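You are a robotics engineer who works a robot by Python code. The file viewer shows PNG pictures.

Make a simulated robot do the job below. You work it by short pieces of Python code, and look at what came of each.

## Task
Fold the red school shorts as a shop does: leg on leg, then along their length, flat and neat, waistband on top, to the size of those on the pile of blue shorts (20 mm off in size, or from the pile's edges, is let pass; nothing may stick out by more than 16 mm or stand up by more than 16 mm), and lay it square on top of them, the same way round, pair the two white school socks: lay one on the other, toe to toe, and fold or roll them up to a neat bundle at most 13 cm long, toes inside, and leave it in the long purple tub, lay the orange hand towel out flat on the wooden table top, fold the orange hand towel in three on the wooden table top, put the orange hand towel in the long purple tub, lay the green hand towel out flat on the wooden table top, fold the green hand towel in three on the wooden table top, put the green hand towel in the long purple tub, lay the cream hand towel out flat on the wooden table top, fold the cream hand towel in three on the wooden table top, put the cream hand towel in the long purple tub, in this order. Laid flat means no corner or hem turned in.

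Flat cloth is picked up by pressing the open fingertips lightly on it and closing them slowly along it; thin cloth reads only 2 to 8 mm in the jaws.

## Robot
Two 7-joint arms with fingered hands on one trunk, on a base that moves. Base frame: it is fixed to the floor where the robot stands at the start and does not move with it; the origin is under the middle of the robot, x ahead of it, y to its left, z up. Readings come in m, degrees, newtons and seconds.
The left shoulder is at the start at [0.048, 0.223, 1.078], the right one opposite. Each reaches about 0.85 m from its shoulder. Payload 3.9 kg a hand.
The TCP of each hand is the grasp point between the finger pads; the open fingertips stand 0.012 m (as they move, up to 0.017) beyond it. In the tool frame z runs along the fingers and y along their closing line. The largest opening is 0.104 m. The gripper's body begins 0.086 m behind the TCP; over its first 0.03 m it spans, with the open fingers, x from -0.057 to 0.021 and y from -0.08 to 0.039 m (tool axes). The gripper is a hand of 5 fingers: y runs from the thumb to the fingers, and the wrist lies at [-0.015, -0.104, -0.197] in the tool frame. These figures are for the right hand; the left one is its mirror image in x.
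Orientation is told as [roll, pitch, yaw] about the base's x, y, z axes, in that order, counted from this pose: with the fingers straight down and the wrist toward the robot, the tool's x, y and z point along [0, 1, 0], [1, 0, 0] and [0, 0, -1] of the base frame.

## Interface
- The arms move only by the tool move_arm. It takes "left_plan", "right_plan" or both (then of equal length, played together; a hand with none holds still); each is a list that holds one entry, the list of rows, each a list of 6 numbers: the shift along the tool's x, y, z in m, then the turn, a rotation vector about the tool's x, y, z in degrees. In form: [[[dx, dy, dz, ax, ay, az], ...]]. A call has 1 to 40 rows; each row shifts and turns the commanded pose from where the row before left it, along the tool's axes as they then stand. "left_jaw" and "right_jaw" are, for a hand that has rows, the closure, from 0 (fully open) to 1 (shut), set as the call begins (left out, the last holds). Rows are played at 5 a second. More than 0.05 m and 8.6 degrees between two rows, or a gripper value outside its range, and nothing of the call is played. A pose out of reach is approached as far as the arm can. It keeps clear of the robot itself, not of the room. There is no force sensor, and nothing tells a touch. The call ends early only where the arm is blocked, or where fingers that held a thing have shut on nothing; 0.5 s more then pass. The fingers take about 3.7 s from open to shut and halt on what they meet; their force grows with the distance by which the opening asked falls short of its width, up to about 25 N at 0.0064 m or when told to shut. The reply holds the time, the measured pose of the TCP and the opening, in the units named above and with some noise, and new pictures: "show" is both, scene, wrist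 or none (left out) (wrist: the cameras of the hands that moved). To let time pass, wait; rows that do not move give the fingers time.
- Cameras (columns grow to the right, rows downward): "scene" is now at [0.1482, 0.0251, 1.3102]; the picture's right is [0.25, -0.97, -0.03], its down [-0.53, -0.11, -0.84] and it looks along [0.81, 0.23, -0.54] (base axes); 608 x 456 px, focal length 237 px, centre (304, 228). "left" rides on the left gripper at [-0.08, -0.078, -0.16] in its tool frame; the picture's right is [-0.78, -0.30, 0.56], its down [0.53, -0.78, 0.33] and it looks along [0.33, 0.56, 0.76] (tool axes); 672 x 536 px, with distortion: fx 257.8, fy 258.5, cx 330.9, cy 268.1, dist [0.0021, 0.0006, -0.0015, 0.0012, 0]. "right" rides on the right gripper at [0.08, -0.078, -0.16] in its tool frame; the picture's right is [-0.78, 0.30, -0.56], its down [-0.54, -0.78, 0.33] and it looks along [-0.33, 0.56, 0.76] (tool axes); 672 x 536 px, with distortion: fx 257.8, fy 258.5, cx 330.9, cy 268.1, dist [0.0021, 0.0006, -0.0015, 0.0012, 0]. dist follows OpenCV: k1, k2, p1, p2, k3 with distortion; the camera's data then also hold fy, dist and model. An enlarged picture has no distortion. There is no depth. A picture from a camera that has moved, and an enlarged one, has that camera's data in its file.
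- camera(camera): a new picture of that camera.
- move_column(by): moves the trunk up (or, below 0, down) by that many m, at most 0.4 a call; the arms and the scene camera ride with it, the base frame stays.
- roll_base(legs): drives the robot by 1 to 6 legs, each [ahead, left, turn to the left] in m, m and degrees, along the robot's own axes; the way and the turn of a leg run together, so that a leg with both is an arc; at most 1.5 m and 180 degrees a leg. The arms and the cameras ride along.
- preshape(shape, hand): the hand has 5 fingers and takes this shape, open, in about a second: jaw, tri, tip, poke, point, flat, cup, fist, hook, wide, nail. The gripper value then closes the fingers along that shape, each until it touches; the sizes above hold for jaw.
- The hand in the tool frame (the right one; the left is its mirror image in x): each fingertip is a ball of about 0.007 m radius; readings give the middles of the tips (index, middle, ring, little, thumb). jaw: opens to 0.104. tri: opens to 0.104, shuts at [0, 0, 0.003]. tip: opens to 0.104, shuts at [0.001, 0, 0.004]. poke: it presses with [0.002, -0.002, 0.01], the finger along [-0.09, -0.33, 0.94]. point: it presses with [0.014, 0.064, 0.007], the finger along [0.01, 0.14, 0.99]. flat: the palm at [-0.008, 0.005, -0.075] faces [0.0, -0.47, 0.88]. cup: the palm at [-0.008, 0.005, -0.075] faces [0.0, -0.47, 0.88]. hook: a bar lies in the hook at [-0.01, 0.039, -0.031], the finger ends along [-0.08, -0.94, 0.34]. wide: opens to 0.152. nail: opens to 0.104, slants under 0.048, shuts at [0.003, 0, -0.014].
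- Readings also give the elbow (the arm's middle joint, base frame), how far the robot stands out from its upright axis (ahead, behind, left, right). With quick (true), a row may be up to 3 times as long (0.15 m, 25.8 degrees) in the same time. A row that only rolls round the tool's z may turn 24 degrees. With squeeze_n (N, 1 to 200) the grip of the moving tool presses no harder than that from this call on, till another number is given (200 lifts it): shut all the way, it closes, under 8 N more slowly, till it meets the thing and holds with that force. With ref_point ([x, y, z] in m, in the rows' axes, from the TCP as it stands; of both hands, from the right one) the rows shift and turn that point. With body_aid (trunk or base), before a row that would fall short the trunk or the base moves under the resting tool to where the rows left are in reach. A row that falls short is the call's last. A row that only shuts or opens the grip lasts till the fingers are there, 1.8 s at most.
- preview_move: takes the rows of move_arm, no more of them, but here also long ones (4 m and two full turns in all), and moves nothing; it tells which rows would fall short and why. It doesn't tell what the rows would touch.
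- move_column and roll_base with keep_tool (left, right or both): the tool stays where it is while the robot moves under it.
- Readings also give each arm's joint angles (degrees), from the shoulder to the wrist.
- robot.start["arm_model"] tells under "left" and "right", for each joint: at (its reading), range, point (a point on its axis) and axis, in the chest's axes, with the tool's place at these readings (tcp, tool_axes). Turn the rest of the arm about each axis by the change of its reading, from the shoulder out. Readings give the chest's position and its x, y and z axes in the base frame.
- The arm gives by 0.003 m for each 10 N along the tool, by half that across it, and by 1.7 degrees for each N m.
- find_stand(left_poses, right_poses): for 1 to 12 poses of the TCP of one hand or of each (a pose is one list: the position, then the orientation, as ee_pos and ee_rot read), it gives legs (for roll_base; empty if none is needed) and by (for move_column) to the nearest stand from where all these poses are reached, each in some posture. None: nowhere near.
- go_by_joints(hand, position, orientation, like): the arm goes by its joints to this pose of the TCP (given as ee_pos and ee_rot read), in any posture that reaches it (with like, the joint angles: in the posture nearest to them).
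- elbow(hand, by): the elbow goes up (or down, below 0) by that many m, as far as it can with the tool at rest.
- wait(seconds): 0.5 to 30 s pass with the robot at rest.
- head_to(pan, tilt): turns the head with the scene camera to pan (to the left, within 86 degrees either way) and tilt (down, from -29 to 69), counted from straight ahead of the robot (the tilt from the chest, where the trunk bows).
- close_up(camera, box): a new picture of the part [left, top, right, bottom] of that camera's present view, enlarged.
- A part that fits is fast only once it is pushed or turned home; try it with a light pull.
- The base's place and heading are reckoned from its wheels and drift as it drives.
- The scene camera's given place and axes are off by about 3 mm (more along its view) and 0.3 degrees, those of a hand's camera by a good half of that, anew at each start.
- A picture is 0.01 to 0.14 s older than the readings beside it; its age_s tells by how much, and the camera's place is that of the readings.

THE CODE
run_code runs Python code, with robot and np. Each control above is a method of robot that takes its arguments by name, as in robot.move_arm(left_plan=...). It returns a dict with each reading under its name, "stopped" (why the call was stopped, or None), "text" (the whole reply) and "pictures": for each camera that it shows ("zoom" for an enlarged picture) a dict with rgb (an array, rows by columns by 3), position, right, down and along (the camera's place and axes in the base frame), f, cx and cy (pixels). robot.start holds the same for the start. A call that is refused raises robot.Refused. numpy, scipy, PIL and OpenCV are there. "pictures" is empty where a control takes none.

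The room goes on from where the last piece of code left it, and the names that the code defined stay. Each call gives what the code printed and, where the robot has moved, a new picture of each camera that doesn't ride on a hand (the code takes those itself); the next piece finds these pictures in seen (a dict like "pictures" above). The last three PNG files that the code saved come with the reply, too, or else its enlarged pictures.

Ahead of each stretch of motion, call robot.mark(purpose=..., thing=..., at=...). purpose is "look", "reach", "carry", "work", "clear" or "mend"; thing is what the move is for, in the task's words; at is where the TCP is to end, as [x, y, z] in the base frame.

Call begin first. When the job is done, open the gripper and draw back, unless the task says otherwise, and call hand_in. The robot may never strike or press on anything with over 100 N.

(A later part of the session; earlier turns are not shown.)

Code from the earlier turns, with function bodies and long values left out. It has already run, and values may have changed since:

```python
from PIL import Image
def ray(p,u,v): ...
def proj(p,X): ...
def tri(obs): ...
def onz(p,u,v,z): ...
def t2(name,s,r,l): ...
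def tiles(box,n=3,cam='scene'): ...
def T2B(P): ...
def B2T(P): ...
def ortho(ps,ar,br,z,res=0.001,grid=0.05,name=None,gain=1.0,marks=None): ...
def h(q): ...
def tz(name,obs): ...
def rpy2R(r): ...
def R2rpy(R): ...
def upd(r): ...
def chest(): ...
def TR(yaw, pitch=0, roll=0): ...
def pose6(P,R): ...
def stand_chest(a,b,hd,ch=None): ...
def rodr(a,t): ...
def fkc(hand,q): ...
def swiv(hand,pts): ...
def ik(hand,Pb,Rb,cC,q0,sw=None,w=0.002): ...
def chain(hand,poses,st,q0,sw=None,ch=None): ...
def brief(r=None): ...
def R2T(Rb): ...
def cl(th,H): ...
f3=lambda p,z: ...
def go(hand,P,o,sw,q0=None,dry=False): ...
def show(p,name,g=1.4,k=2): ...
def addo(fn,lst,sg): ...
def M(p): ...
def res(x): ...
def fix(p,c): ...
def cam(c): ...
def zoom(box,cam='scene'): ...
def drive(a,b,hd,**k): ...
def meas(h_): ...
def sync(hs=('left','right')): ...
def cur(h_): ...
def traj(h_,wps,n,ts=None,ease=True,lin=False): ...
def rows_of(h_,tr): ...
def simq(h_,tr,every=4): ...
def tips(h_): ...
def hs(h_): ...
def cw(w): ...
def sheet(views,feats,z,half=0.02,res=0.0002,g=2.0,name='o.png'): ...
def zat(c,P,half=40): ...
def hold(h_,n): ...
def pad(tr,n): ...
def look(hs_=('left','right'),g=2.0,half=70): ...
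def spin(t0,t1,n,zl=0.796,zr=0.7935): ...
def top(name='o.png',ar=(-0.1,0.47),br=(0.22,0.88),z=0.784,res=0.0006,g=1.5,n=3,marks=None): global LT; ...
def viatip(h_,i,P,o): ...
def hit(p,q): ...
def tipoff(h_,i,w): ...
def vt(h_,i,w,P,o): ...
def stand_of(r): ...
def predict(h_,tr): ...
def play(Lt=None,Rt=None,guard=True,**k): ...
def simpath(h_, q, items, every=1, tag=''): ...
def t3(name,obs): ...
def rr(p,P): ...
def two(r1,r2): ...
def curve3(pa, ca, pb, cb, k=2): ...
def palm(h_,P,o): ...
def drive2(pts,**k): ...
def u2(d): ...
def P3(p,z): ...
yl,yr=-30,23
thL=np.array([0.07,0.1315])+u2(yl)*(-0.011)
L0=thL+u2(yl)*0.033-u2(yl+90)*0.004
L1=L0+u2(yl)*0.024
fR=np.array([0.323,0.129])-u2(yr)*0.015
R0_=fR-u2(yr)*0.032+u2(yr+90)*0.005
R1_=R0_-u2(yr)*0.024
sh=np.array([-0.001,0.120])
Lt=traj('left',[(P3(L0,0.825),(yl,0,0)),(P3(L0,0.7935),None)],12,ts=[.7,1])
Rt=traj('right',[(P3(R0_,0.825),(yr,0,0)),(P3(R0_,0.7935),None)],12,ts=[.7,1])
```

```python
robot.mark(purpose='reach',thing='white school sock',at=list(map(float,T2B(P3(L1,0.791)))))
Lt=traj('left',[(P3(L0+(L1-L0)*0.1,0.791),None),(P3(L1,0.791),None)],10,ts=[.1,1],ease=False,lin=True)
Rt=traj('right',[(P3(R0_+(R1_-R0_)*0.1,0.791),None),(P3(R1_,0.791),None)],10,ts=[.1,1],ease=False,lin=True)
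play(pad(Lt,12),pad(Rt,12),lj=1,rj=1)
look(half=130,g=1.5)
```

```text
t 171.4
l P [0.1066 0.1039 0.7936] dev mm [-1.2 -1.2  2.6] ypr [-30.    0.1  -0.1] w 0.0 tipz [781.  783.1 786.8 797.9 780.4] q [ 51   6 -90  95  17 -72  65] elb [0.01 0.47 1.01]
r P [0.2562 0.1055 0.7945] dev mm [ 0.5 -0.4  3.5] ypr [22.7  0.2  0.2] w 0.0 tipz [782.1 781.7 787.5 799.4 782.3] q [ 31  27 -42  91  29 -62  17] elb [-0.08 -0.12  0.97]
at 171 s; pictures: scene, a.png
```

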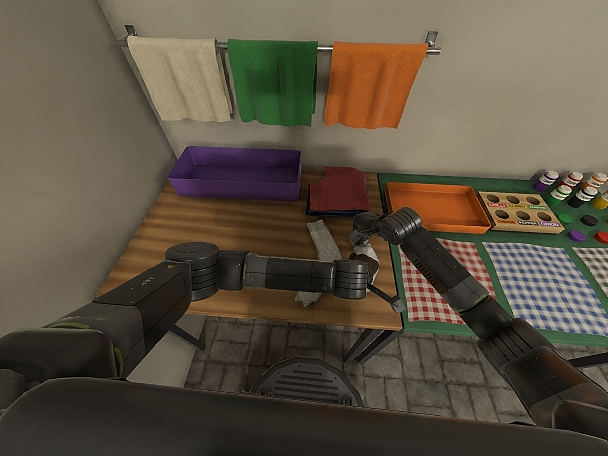

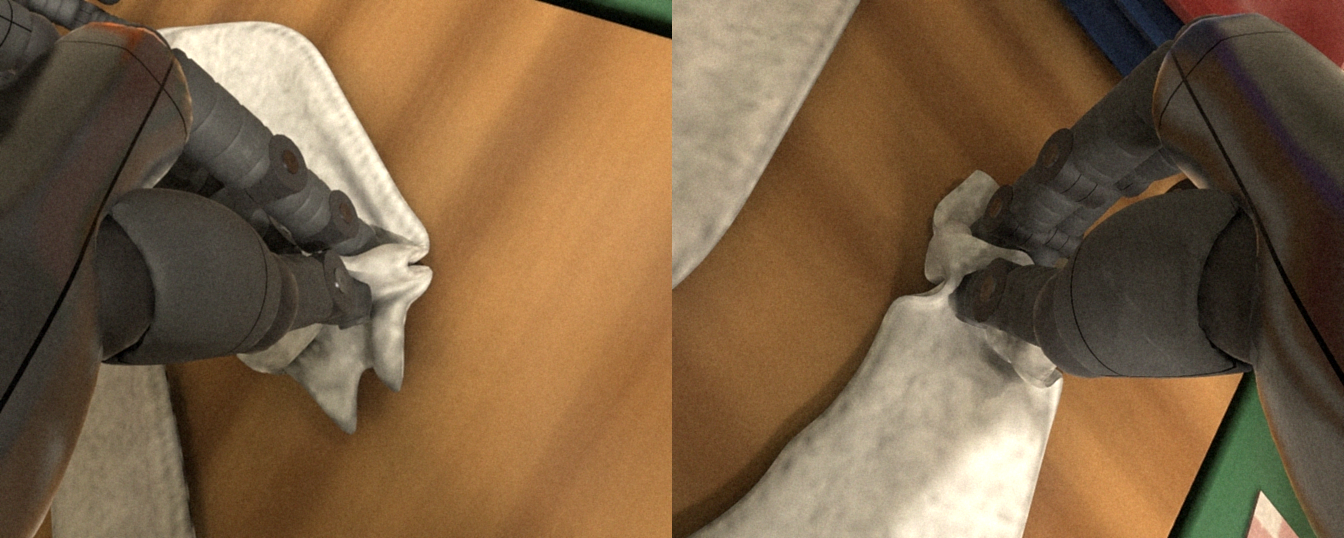

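```python
robot.mark(purpose='carry',thing='white school sock',at=list(map(float,T2B(P3(L1+sh,0.796)))))
d=np.array([0,-0.012])
Lt=traj('left',[(P3(L1+[0,0.008],0.845),None),(P3(L1+sh*0.55,0.858),None),(P3(L1+sh+d,0.84),None)],11)
Rt=traj('right',[(P3(R1_+[0,0.008],0.845),None),(P3(R1_+sh*0.55,0.858),None),(P3(R1_+sh+d,0.84),None)],11)
play(Lt,Rt)
look(half=170,g=1.5)
```

```text
t 174.8
l P [0.1066 0.2126 0.8401] dev mm [-0.2 -0.4  0.1] ypr [-30.1   0.1  -0.1] w 0.0 tipz [827.5 829.6 833.3 844.4 826.9] q [ 54  25 -86 116  22 -74  62] elb [-0.    0.58  1.03]
r P [0.2552 0.2141 0.8402] dev mm [0.5 0.3 0.2] ypr [23.2 -0.2 -0.1] w 0.0 tipz [827.8 827.4 833.3 845.3 828. ] q [ 38  14 -47  91  21 -73  25] elb [-0.04 -0.05  0.97]
at 175 s; pictures: scene, a.png
```

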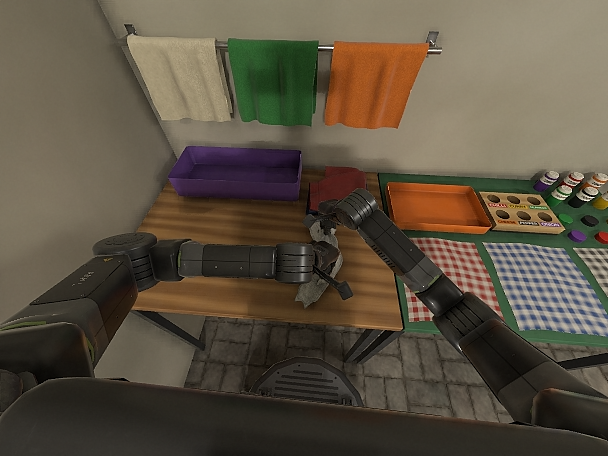

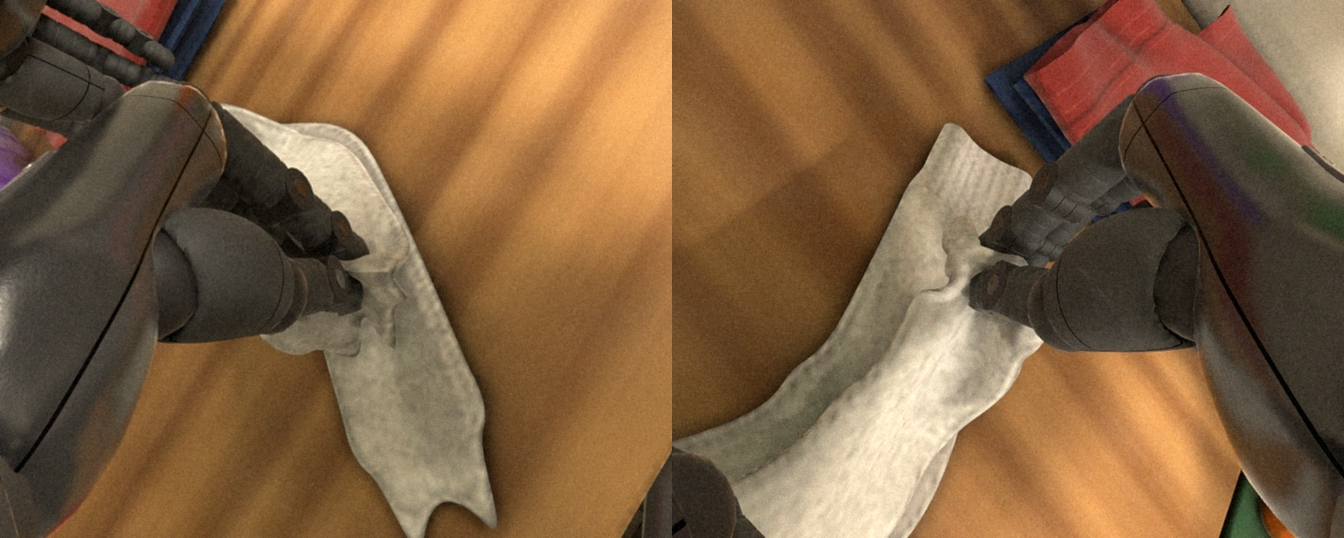

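```python
Lt=traj('left',[(P3(L1+sh+d*0.5,0.815),None),(P3(L1+sh,0.7955),None)],6)
Rt=traj('right',[(P3(R1_+sh+d*0.5,0.815),None),(P3(R1_+sh,0.7955),None)],6)
play(Lt,Rt)
look(half=150,g=1.5)
```

```text
t 176.5
l P [0.1064 0.224  0.7962] dev mm [-0.4 -1.1  0.7] ypr [-30.1   0.2  -0.1] w 0.0 tipz [783.6 785.7 789.3 800.5 783. ] q [ 50  27 -88 112  18 -68  62] elb [-0.02  0.59  1.02]
r P [0.2548 0.2261 0.7972] dev mm [0.1 0.2 1.7] ypr [23.2 -0.1 -0.1] w 0.0 tipz [784.8 784.1 790.3 802.3 785. ] q [ 36  12 -49  85  18 -67  25] elb [-0.05 -0.04  0.96]
at 177 s; pictures: scene, a.png
```

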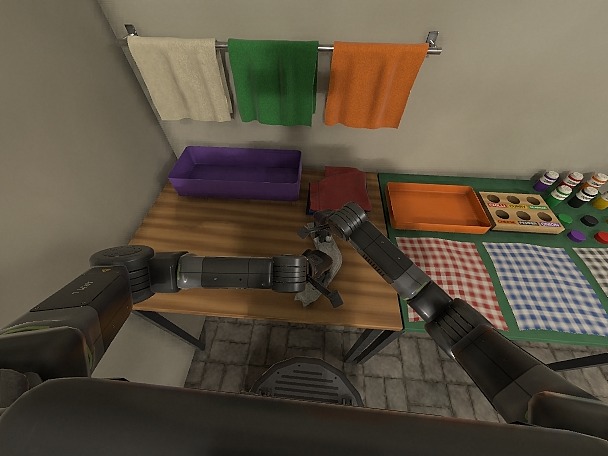

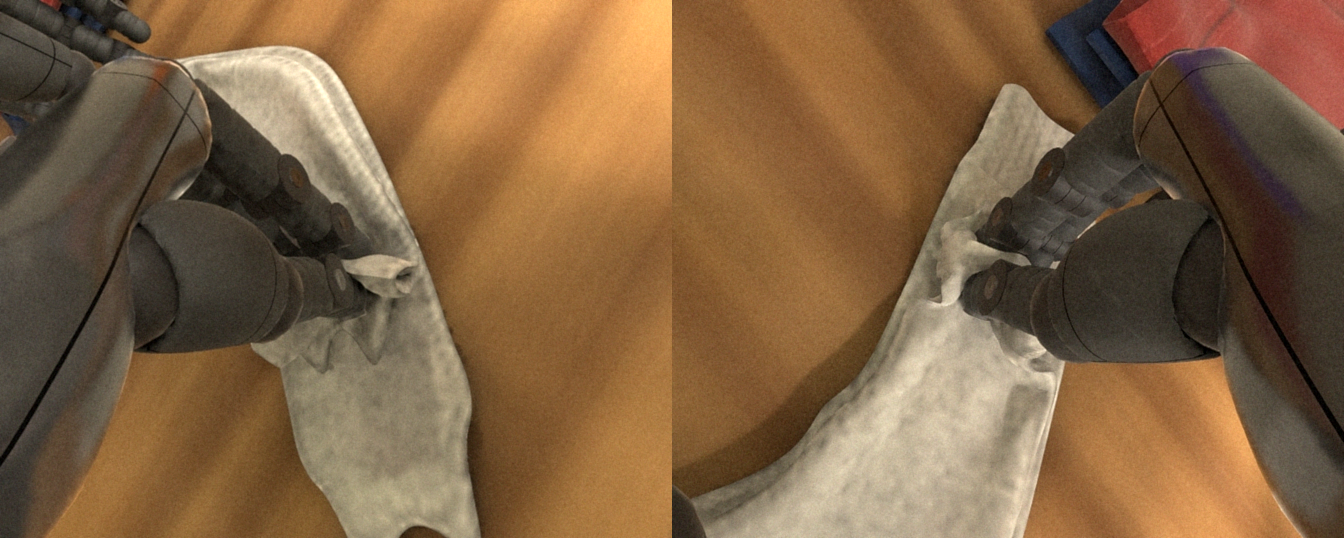

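```python
robot.mark(purpose='work',thing='white school socks',at=list(map(float,T2B(P3(L0+sh,0.795)))))
Lt=traj('left',[(P3(L1+sh-u2(yl)*0.026,0.7942),None)],9,ease=False,lin=True)
Rt=traj('right',[(P3(R1_+sh+u2(yr)*0.026,0.7952),None)],9,ease=False,lin=True)
play(pad(Lt,10),pad(Rt,10),lj=cw(0.05),rj=cw(0.05))
look(half=150,g=1.5)
```

```text
t 179.7
l P [0.0847 0.2379 0.7952] dev mm [ 0.3 -0.1  1. ] ypr [-30.1   0.1  -0.1] w 0.0276 tipz [785.6 784.6 788.2 799.9 785.4] q [ 48  30 -90 116  15 -69  64] elb [-0.03  0.6   1.02]
r P [0.2788 0.2358 0.7955] dev mm [ 0.2 -0.2  0.3] ypr [23.2 -0.2 -0.1] w 0.0396 tipz [784.2 785.3 788.1 800.2 785.7] q [ 39   9 -48  78  19 -64  24] elb [-0.03 -0.02  0.97]
at 180 s; pictures: scene, a.png
```

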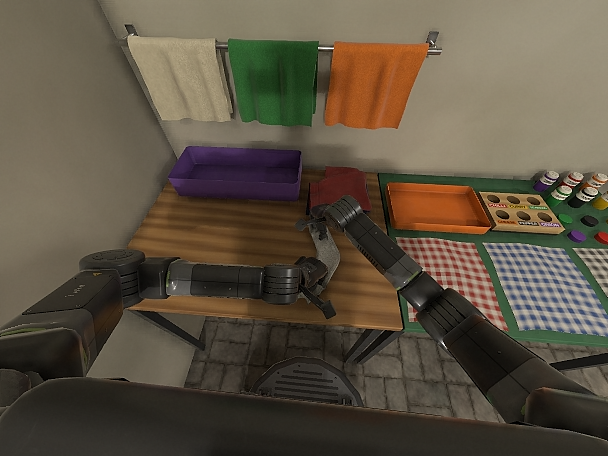

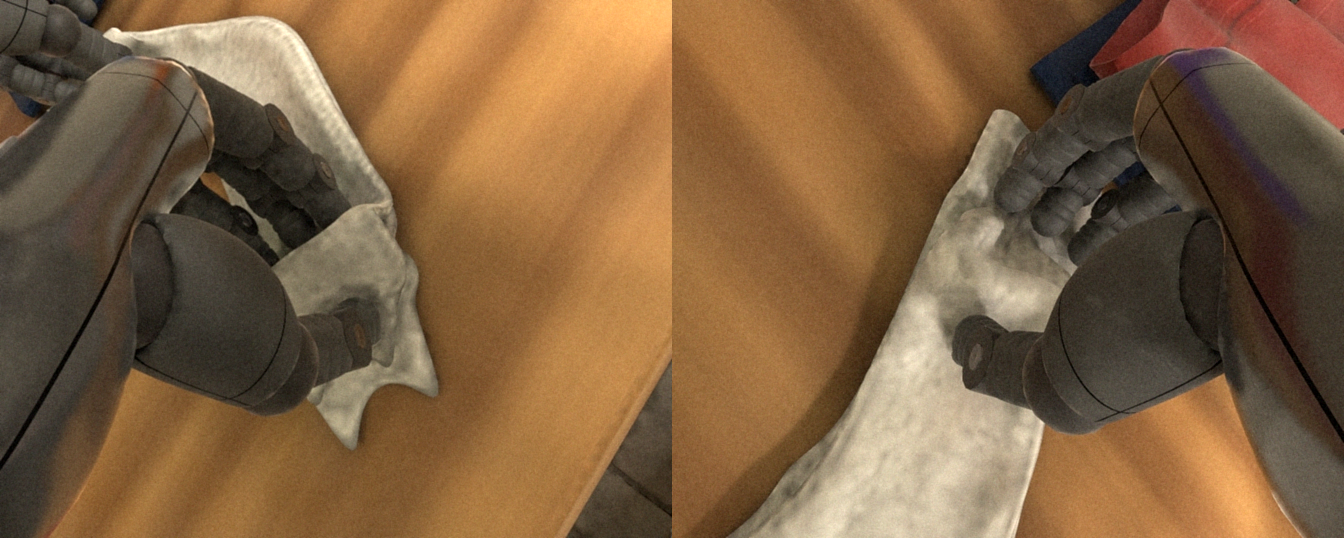

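```python
a=zat('left',B2T(meas('left')[0]),70); show(a,'a.png',1.6,2)
b=zat('right',B2T(meas('right')[0]),80); show(b,'b.png',1.8,2)
print(tips('left'),tips('right'))
```

```text
[[0.0988 0.2221 0.7926]
 [0.1102 0.2358 0.7916]
 [0.1122 0.2535 0.7952]
 [0.1229 0.2656 0.8069]
 [0.069  0.2462 0.7924]] [[0.3022 0.2525 0.7912]
 [0.3082 0.2368 0.7923]
 [0.3109 0.2188 0.7951]
 [0.3185 0.2075 0.8072]
 [0.2552 0.2257 0.7927]]
at 181 s; pictures: a.png, b.png
```

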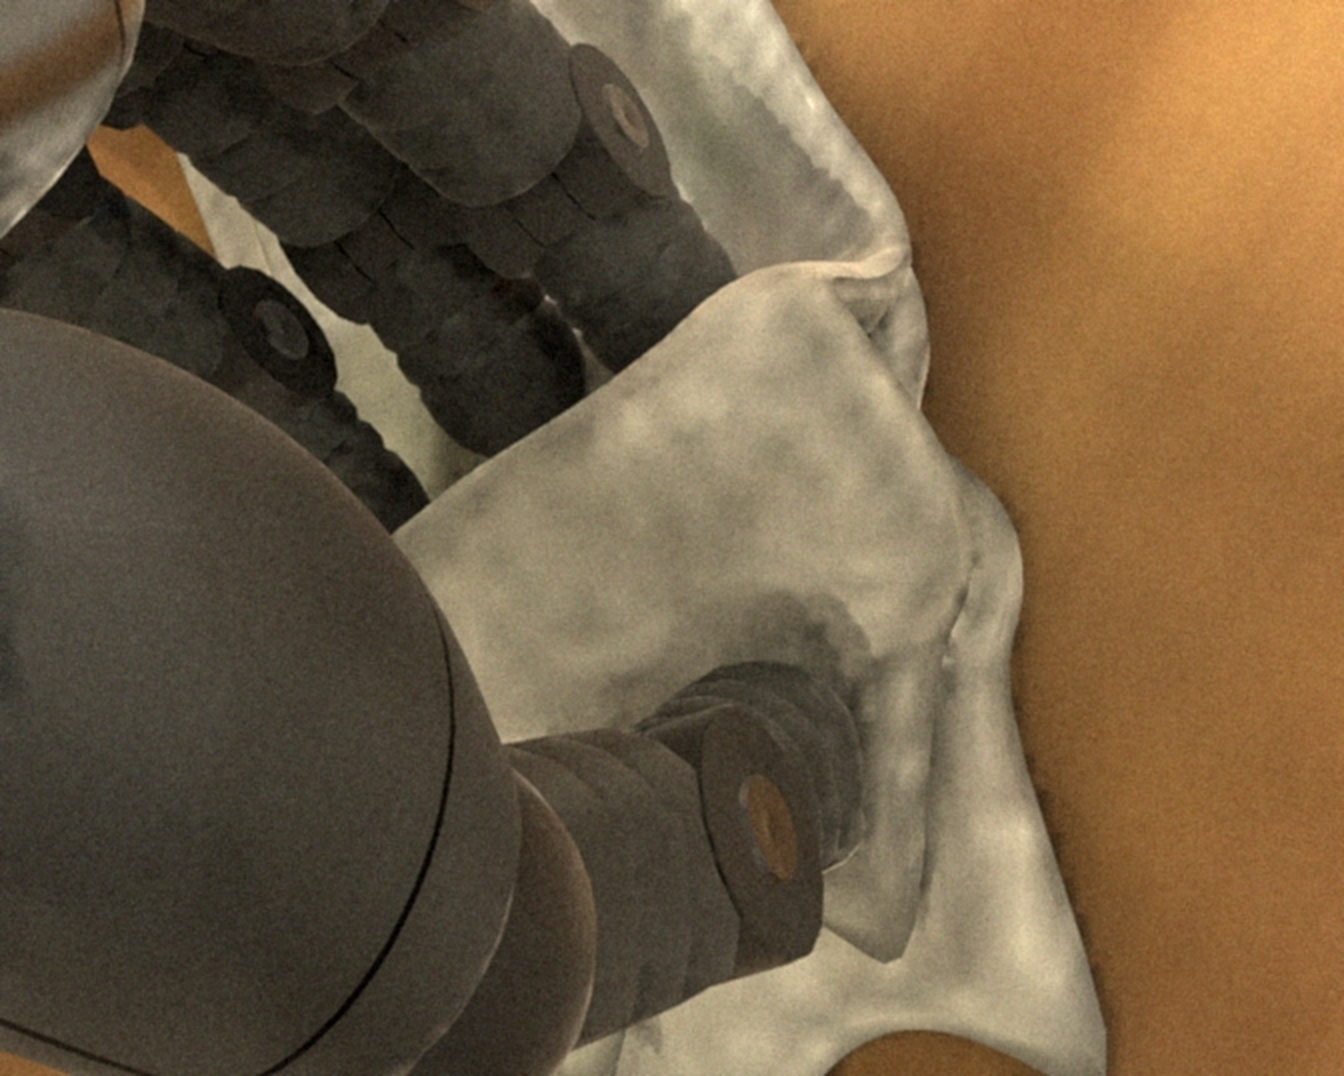

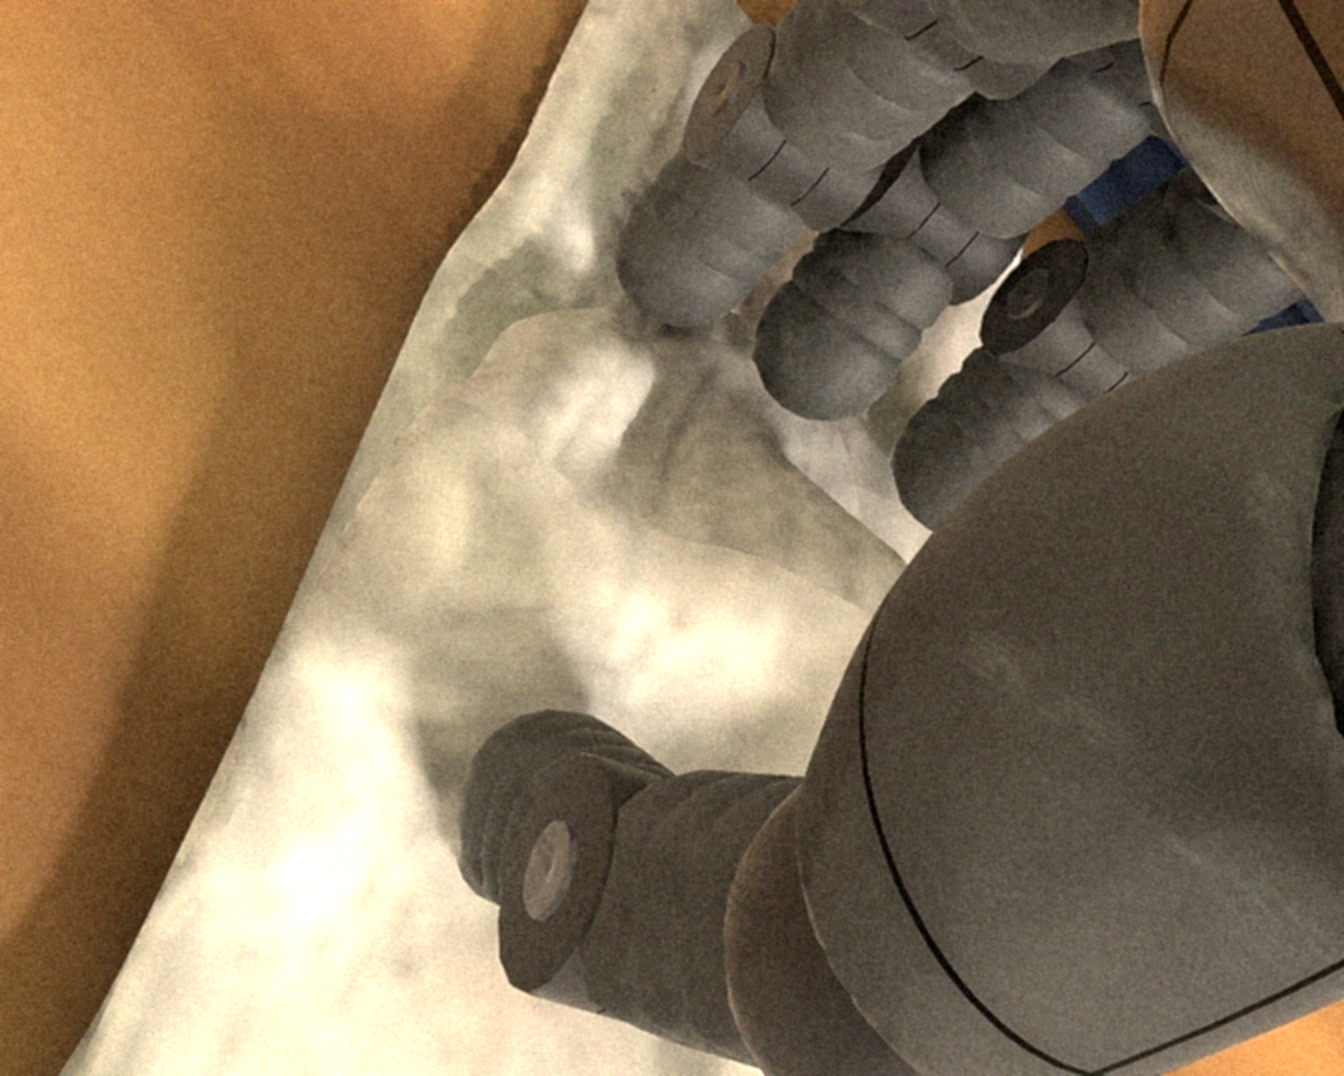

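```python
Lc=cur('left')[0][:2]; Rc=cur('right')[0][:2]
Lt=traj('left',[(P3(Lc-u2(yl)*0.001,0.7953),(yl,1.0,0)),(P3(Lc-u2(yl)*0.008,0.7953),None)],5,ts=[.25,1],ease=False,lin=True)
Rt=traj('right',[(P3(Rc+u2(yr)*0.002,0.7953),(yr,0,0)),(P3(Rc+u2(yr)*0.008,0.7953),None)],5,ts=[.25,1],ease=False,lin=True)
play(Lt,Rt,lj=cw(0.055),rj=cw(0.056))
look(half=110,g=1.6)
```

```text
t 182.2
l P [0.0776 0.2417 0.7961] dev mm [ 0.2 -0.3  0.8] ypr [-30.1   0.8  -0.2] w 0.0554 tipz [786.  785.7 789.3 800.9 785.9] q [ 48  31 -90 118  13 -69  64] elb [-0.04  0.61  1.02]
r P [0.2858 0.2383 0.7952] dev mm [-0.1 -0.9 -0.1] ypr [23.2 -0.3 -0.1] w 0.0557 tipz [784.1 783.2 787.9 800.8 785.6] q [ 40   8 -48  76  19 -64  23] elb [-0.03 -0.02  0.97]
at 182 s; pictures: scene, a.png
```

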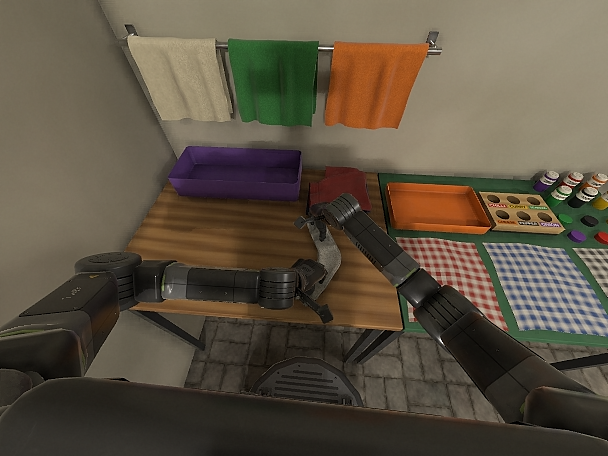

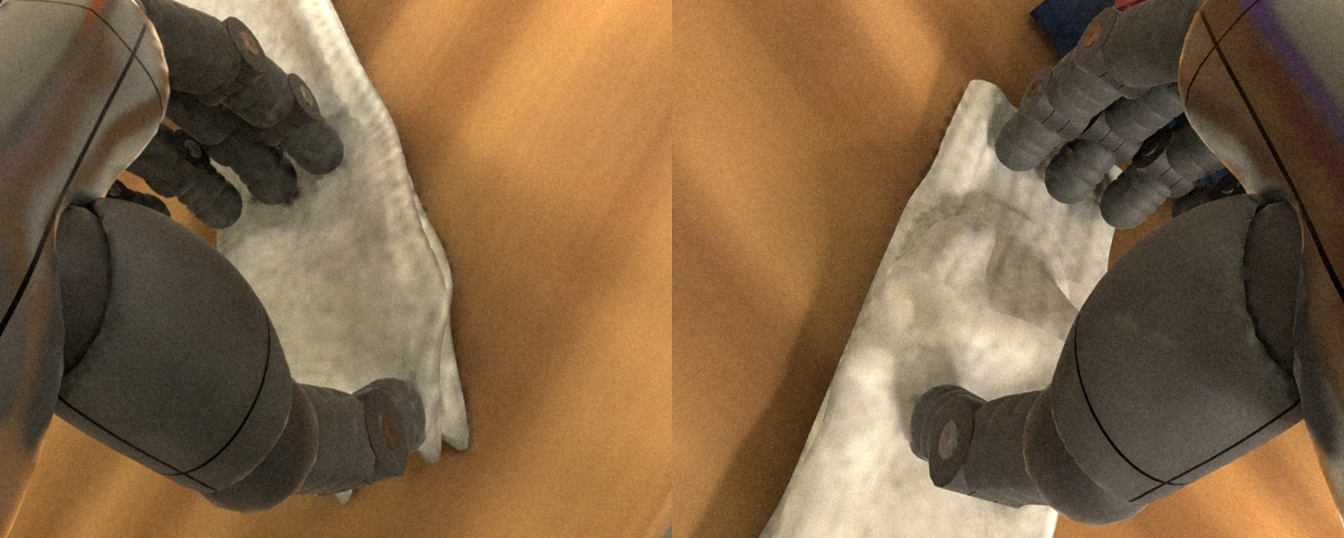

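```python
robot.mark(purpose='clear',thing='white school socks',at=list(map(float,T2B([0.27,0.20,0.85]))))
Lt=traj('left',[((0.078,0.243,0.815),None),((0.085,0.25,0.84),(-22,0,0))],5)
Rt=traj('right',[((0.286,0.238,0.815),None),((0.275,0.215,0.85),None)],5)
play(Lt,Rt)
pr=zat('right',[0.29,0.24,0.79],70); show(pr,'a.png',1.8,2)
pl=zat('left',[0.2,0.22,0.79],130); show(pl,'b.png',1.6,2)
top('o.png',ar=(-0.03,0.42),br=(0.08,0.40),z=0.788,res=0.0005,g=1.4)
```

```text
t 183.7
l P [0.0843 0.2498 0.8403] dev mm [-0.7 -0.2  0.3] ypr [-22.2  -0.2  -0.2] w 0.0554 tipz [829.6 829.3 832.9 844.4 830.7] q [ 50  30 -85 123  17 -81  68] elb [-0.03  0.61  1.02]
r P [0.2744 0.214  0.8504] dev mm [-0.6 -1.   0.4] ypr [23.2 -0.2 -0.1] w 0.0557 tipz [839.4 838.5 843.1 856.  840.7] q [ 41  13 -47  88  23 -73  24] elb [-0.03 -0.05  0.98]
at 184 s; pictures: scene, a.png, b.png, o.png
```

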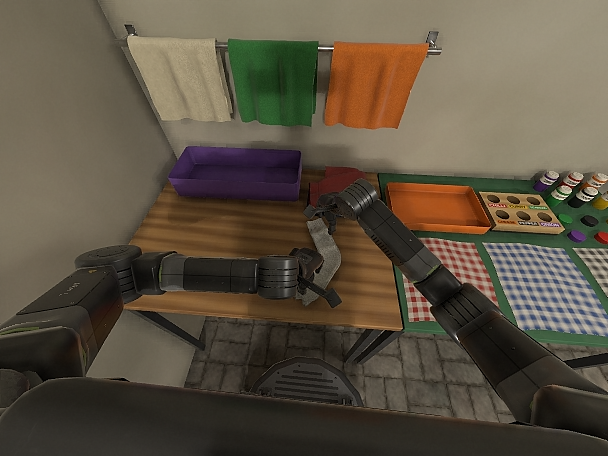

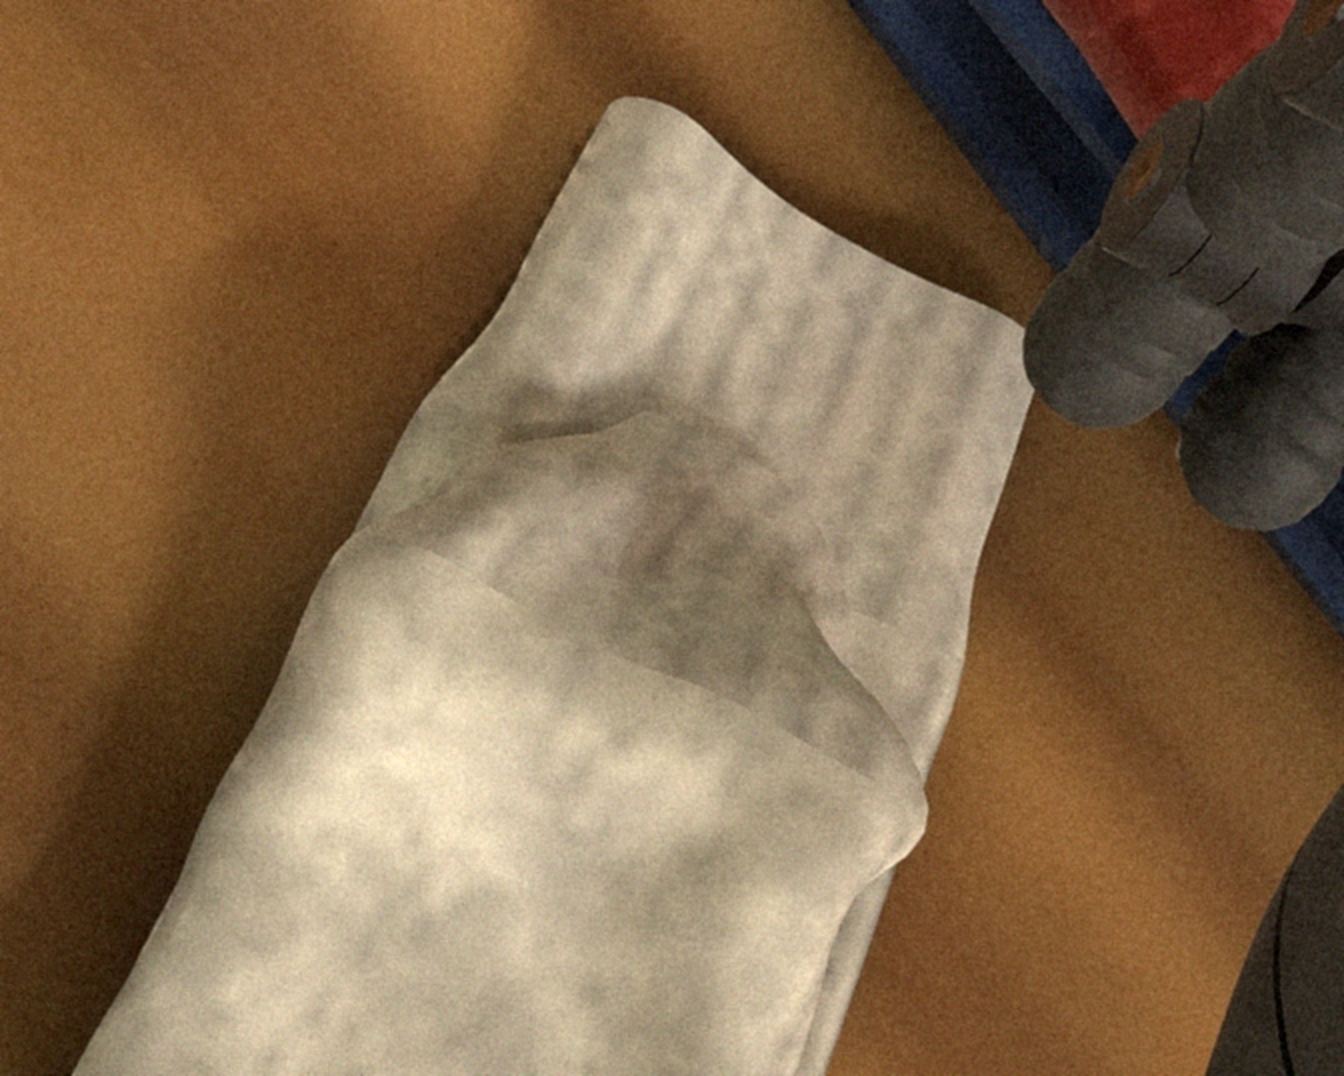

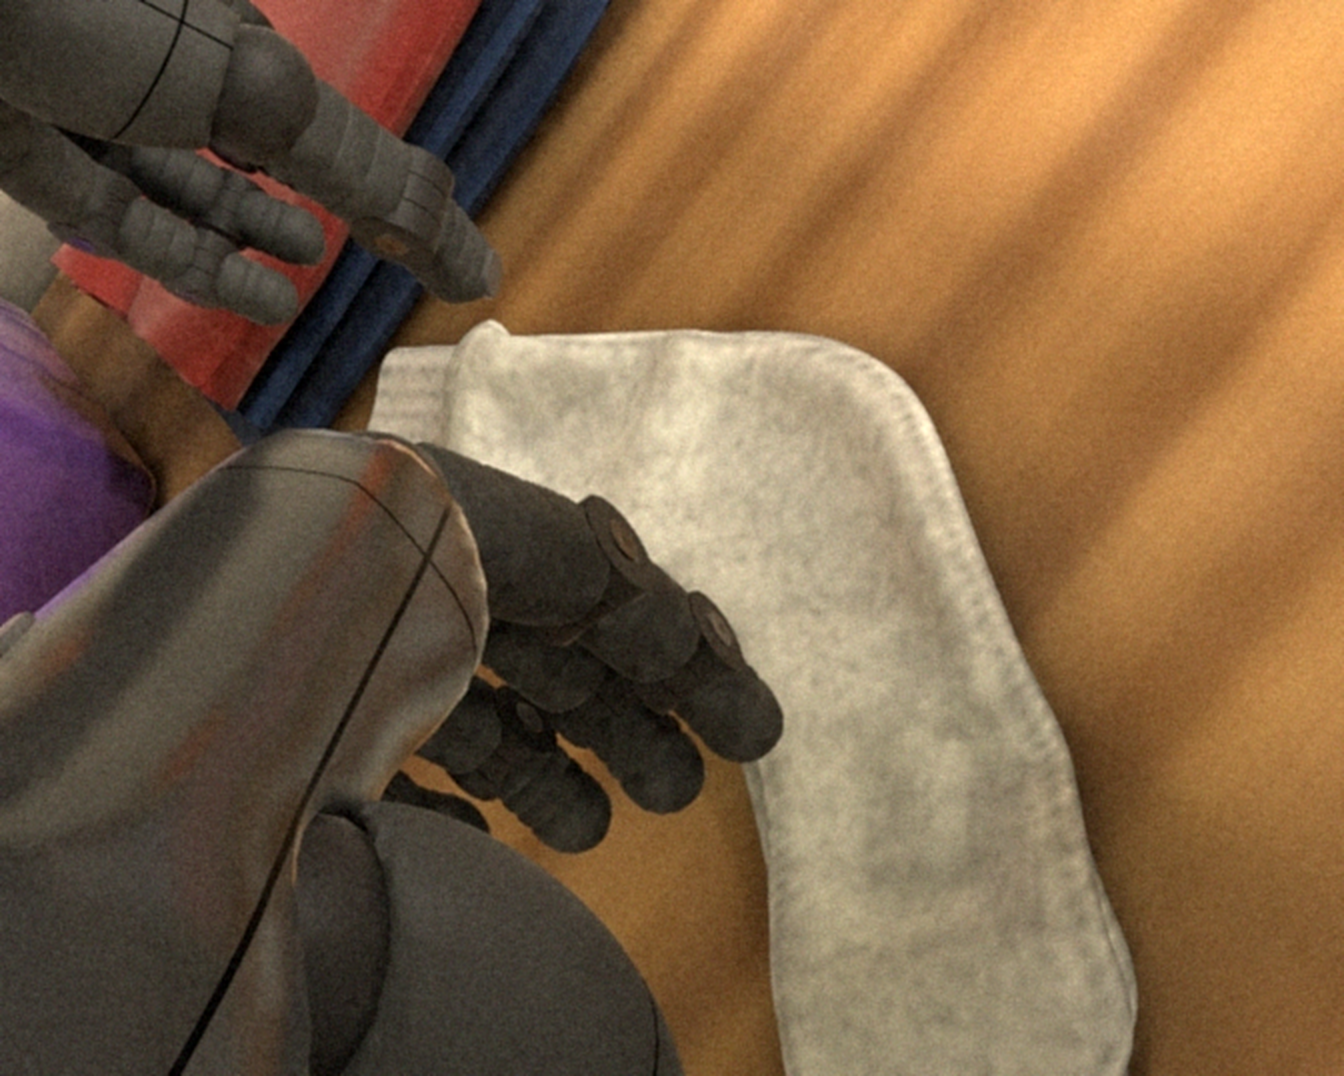

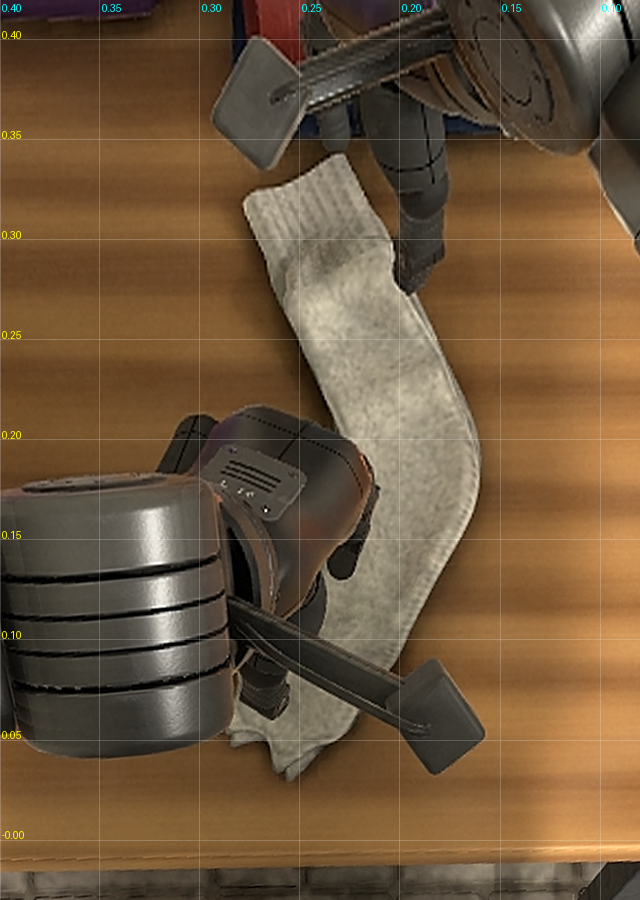

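```python
pr=zat('right',[0.293,0.232,0.793],36); im=pr['rgb'].astype(float); 
def enh(p,name,lo=2,hi=99.5,k=2):
    im=p['rgb'].astype(float); a,b=np.percentile(im,[lo,hi]); im=np.clip((im-a)/(b-a),0,1)*255
    I=Image.fromarray(im.astype(np.uint8)); I.resize((I.width*k,I.height*k),Image.BICUBIC).save(name)
enh(pr,'a.png',10)
ps=zat('scene',[0.293,0.232,0.793],22); enh(ps,'b.png')
pl=zat('left',[0.293,0.22,0.793],36); enh(pl,'c.png')
```

```text
at 184 s; pictures: a.png, b.png, c.png
```

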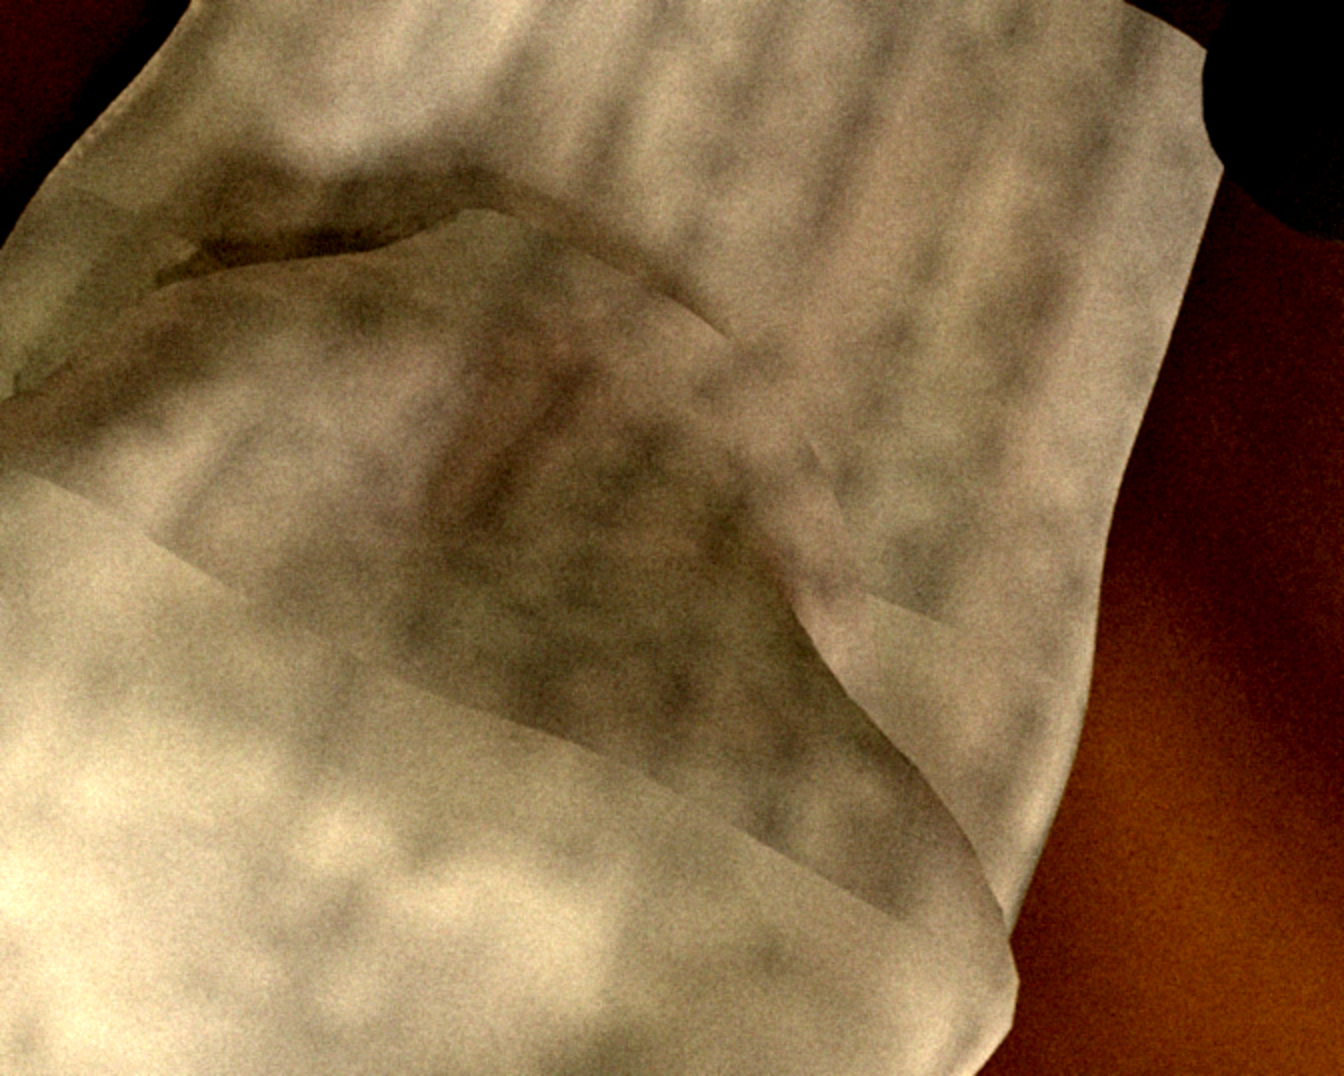

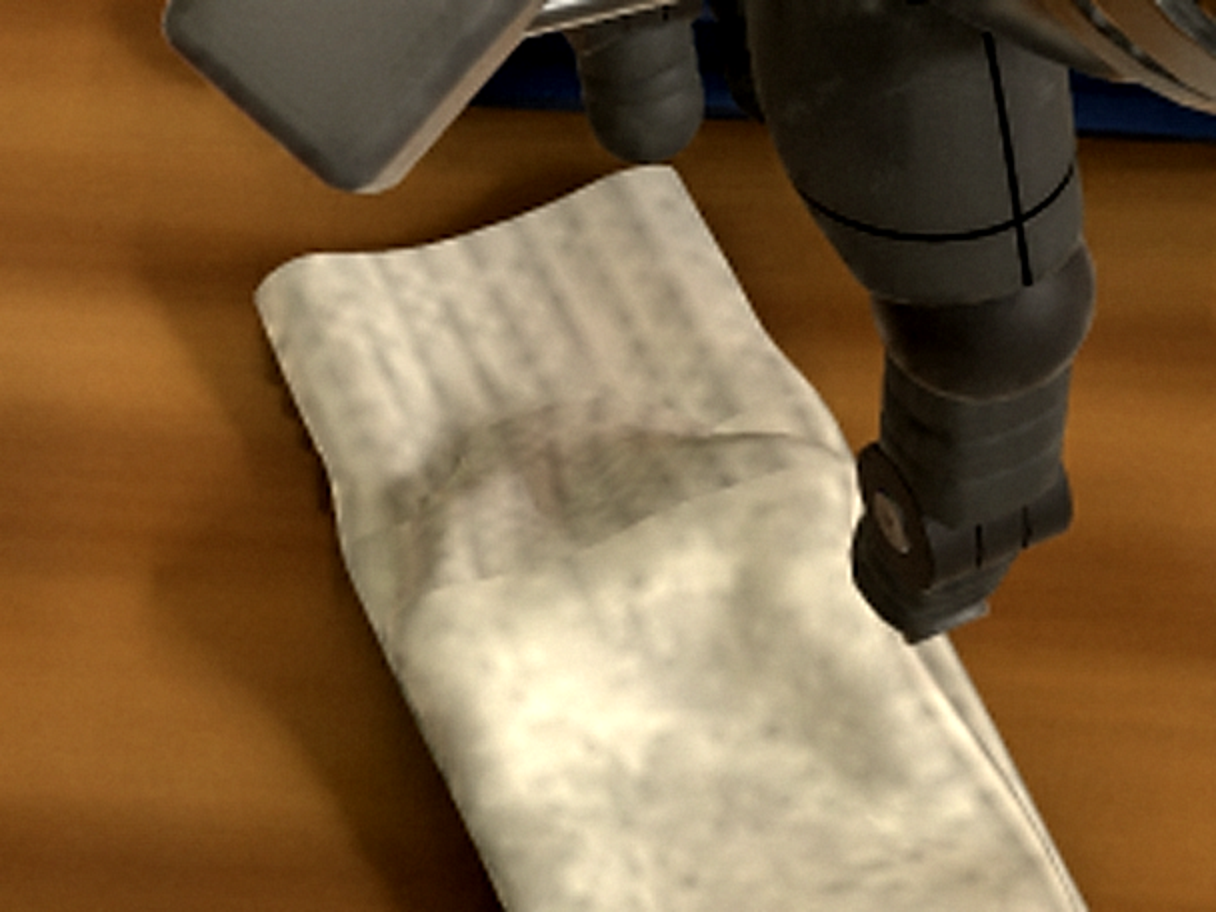

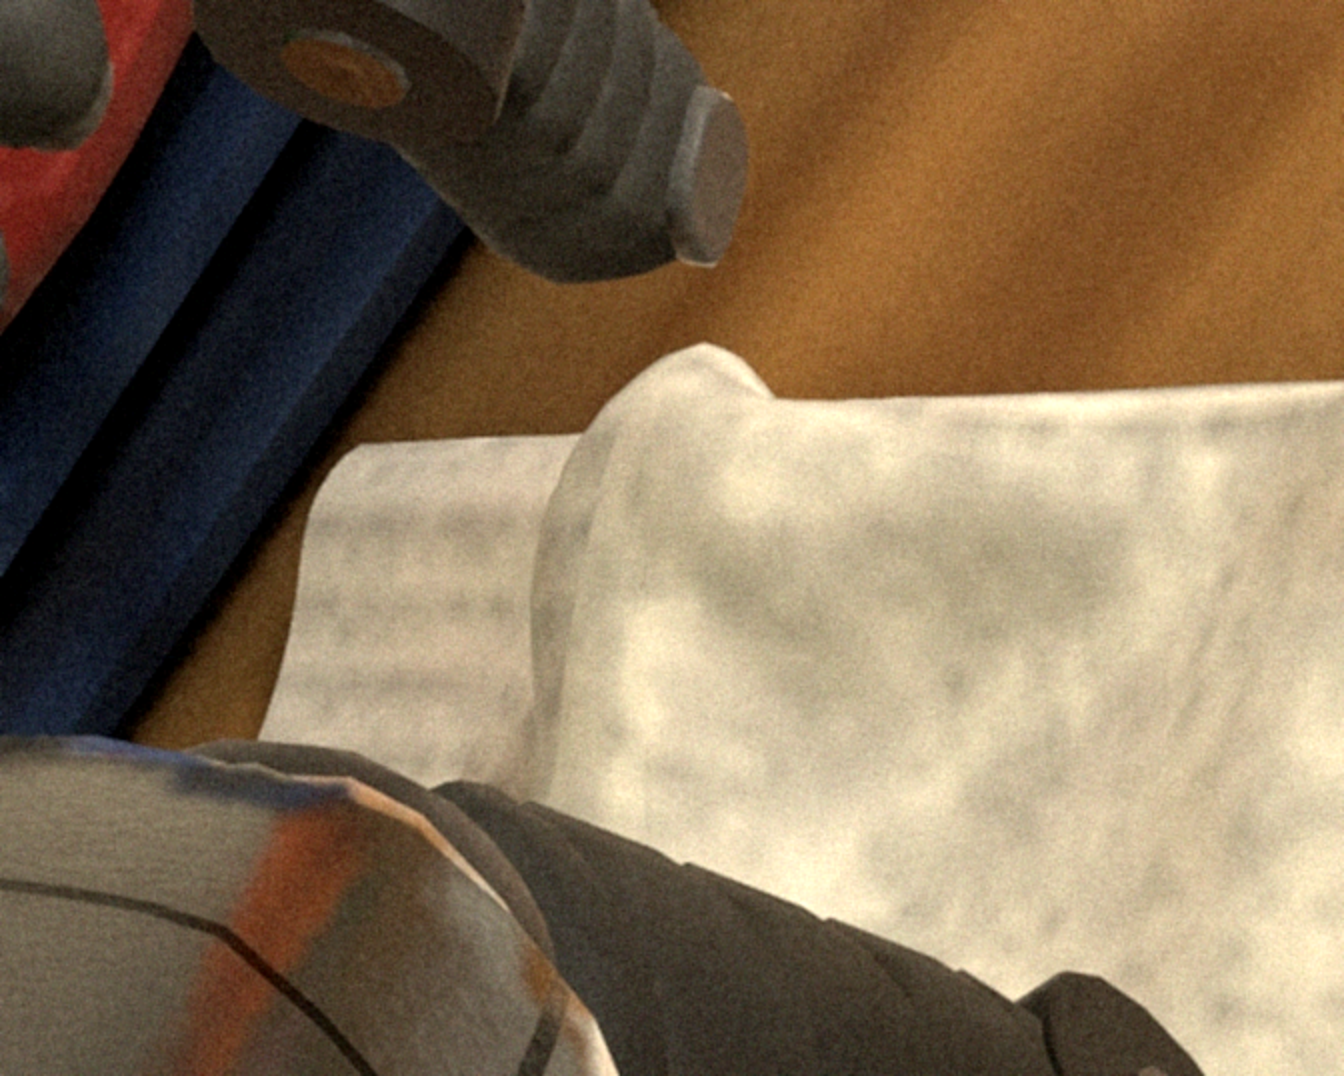

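```python
F=np.array([0.160,0.204])
robot.mark(purpose='reach',thing='white school socks',at=list(map(float,T2B(P3(F,0.795)))))
Lt=traj('left',[(P3([0.10,0.24],0.843),(-18,0,0)),(P3(F,0.825),(-6,0,0)),(P3(F,0.7955),None)],11,ts=[.35,.75,1])
Rt=traj('right',[((0.25,0.08,0.89),(23,5,0)),((0.19,-0.04,0.94),(20,15,0))],11,ts=[.45,1])
play(Lt,Rt,lj=cw(0.056))
print(tips('left'))
look(('left',),half=130,g=1.5)
```

```text
t 187.1
l P [0.1596 0.2037 0.7961] dev mm [-0.4 -0.3  0.6] ypr [-6.4  0.2  0.1] w 0.0552 tipz [785.6 785.4 789.1 801.7 786.3] q [ 49  16 -83  99  13 -81  77] elb [-0.01  0.53  1.  ]
r P [ 0.1899 -0.0404  0.9409] dev mm [-0.1 -0.4  0.9] ypr [20.1 15.  -0. ] w 0.0557 tipz [939.3 938.3 942.7 956.3 921.6] q [ 10  60 -16 123  46 -52  21] elb [-0.2  -0.27  1.06]
[[0.1941 0.1942 0.7926]
 [0.1955 0.2109 0.7924]
 [0.1971 0.227  0.7961]
 [0.2022 0.2424 0.8087]
 [0.1241 0.2075 0.7933]]
at 187 s; pictures: scene, a.png
```

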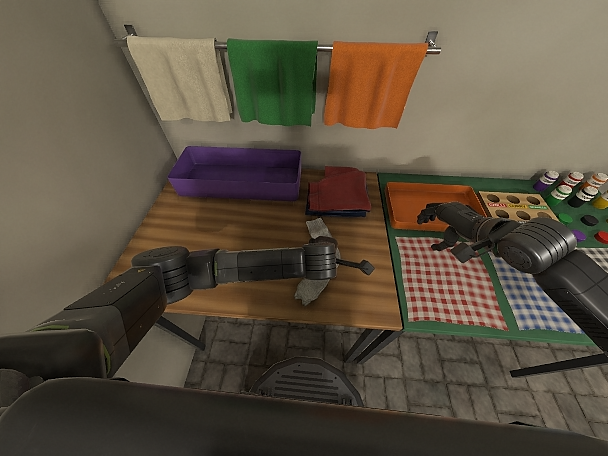

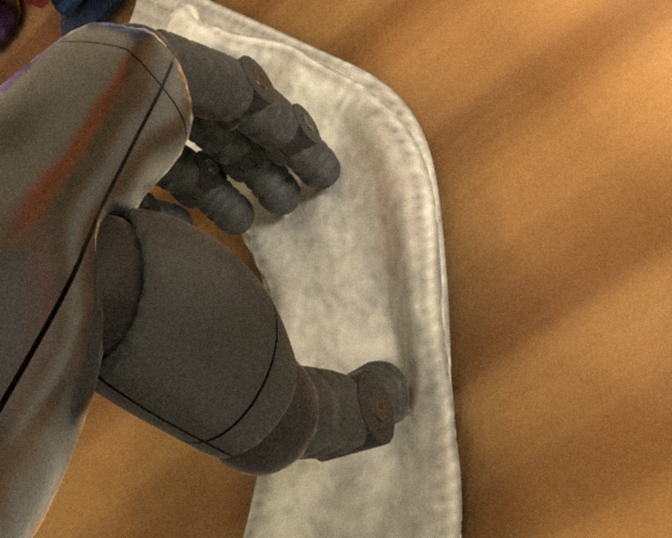

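```python
Lt=traj('left',[(P3(F,0.7935),None)],1)
play(pad(Lt,12),None,lj=1)
a=zat('left',B2T(meas('left')[0]),130); show(a,'a.png',1.5,2)
```

```text
t 190.0
l P [0.1598 0.2036 0.7957] dev mm [-0.2 -0.4  2.2] ypr [-6.4  0.2  0.1] w 0.0 tipz [783.2 783.8 787.3 801.  784.4] q [ 49  16 -83  99  13 -81  77] elb [-0.01  0.53  1.  ]
at 190 s; pictures: scene, a.png
```

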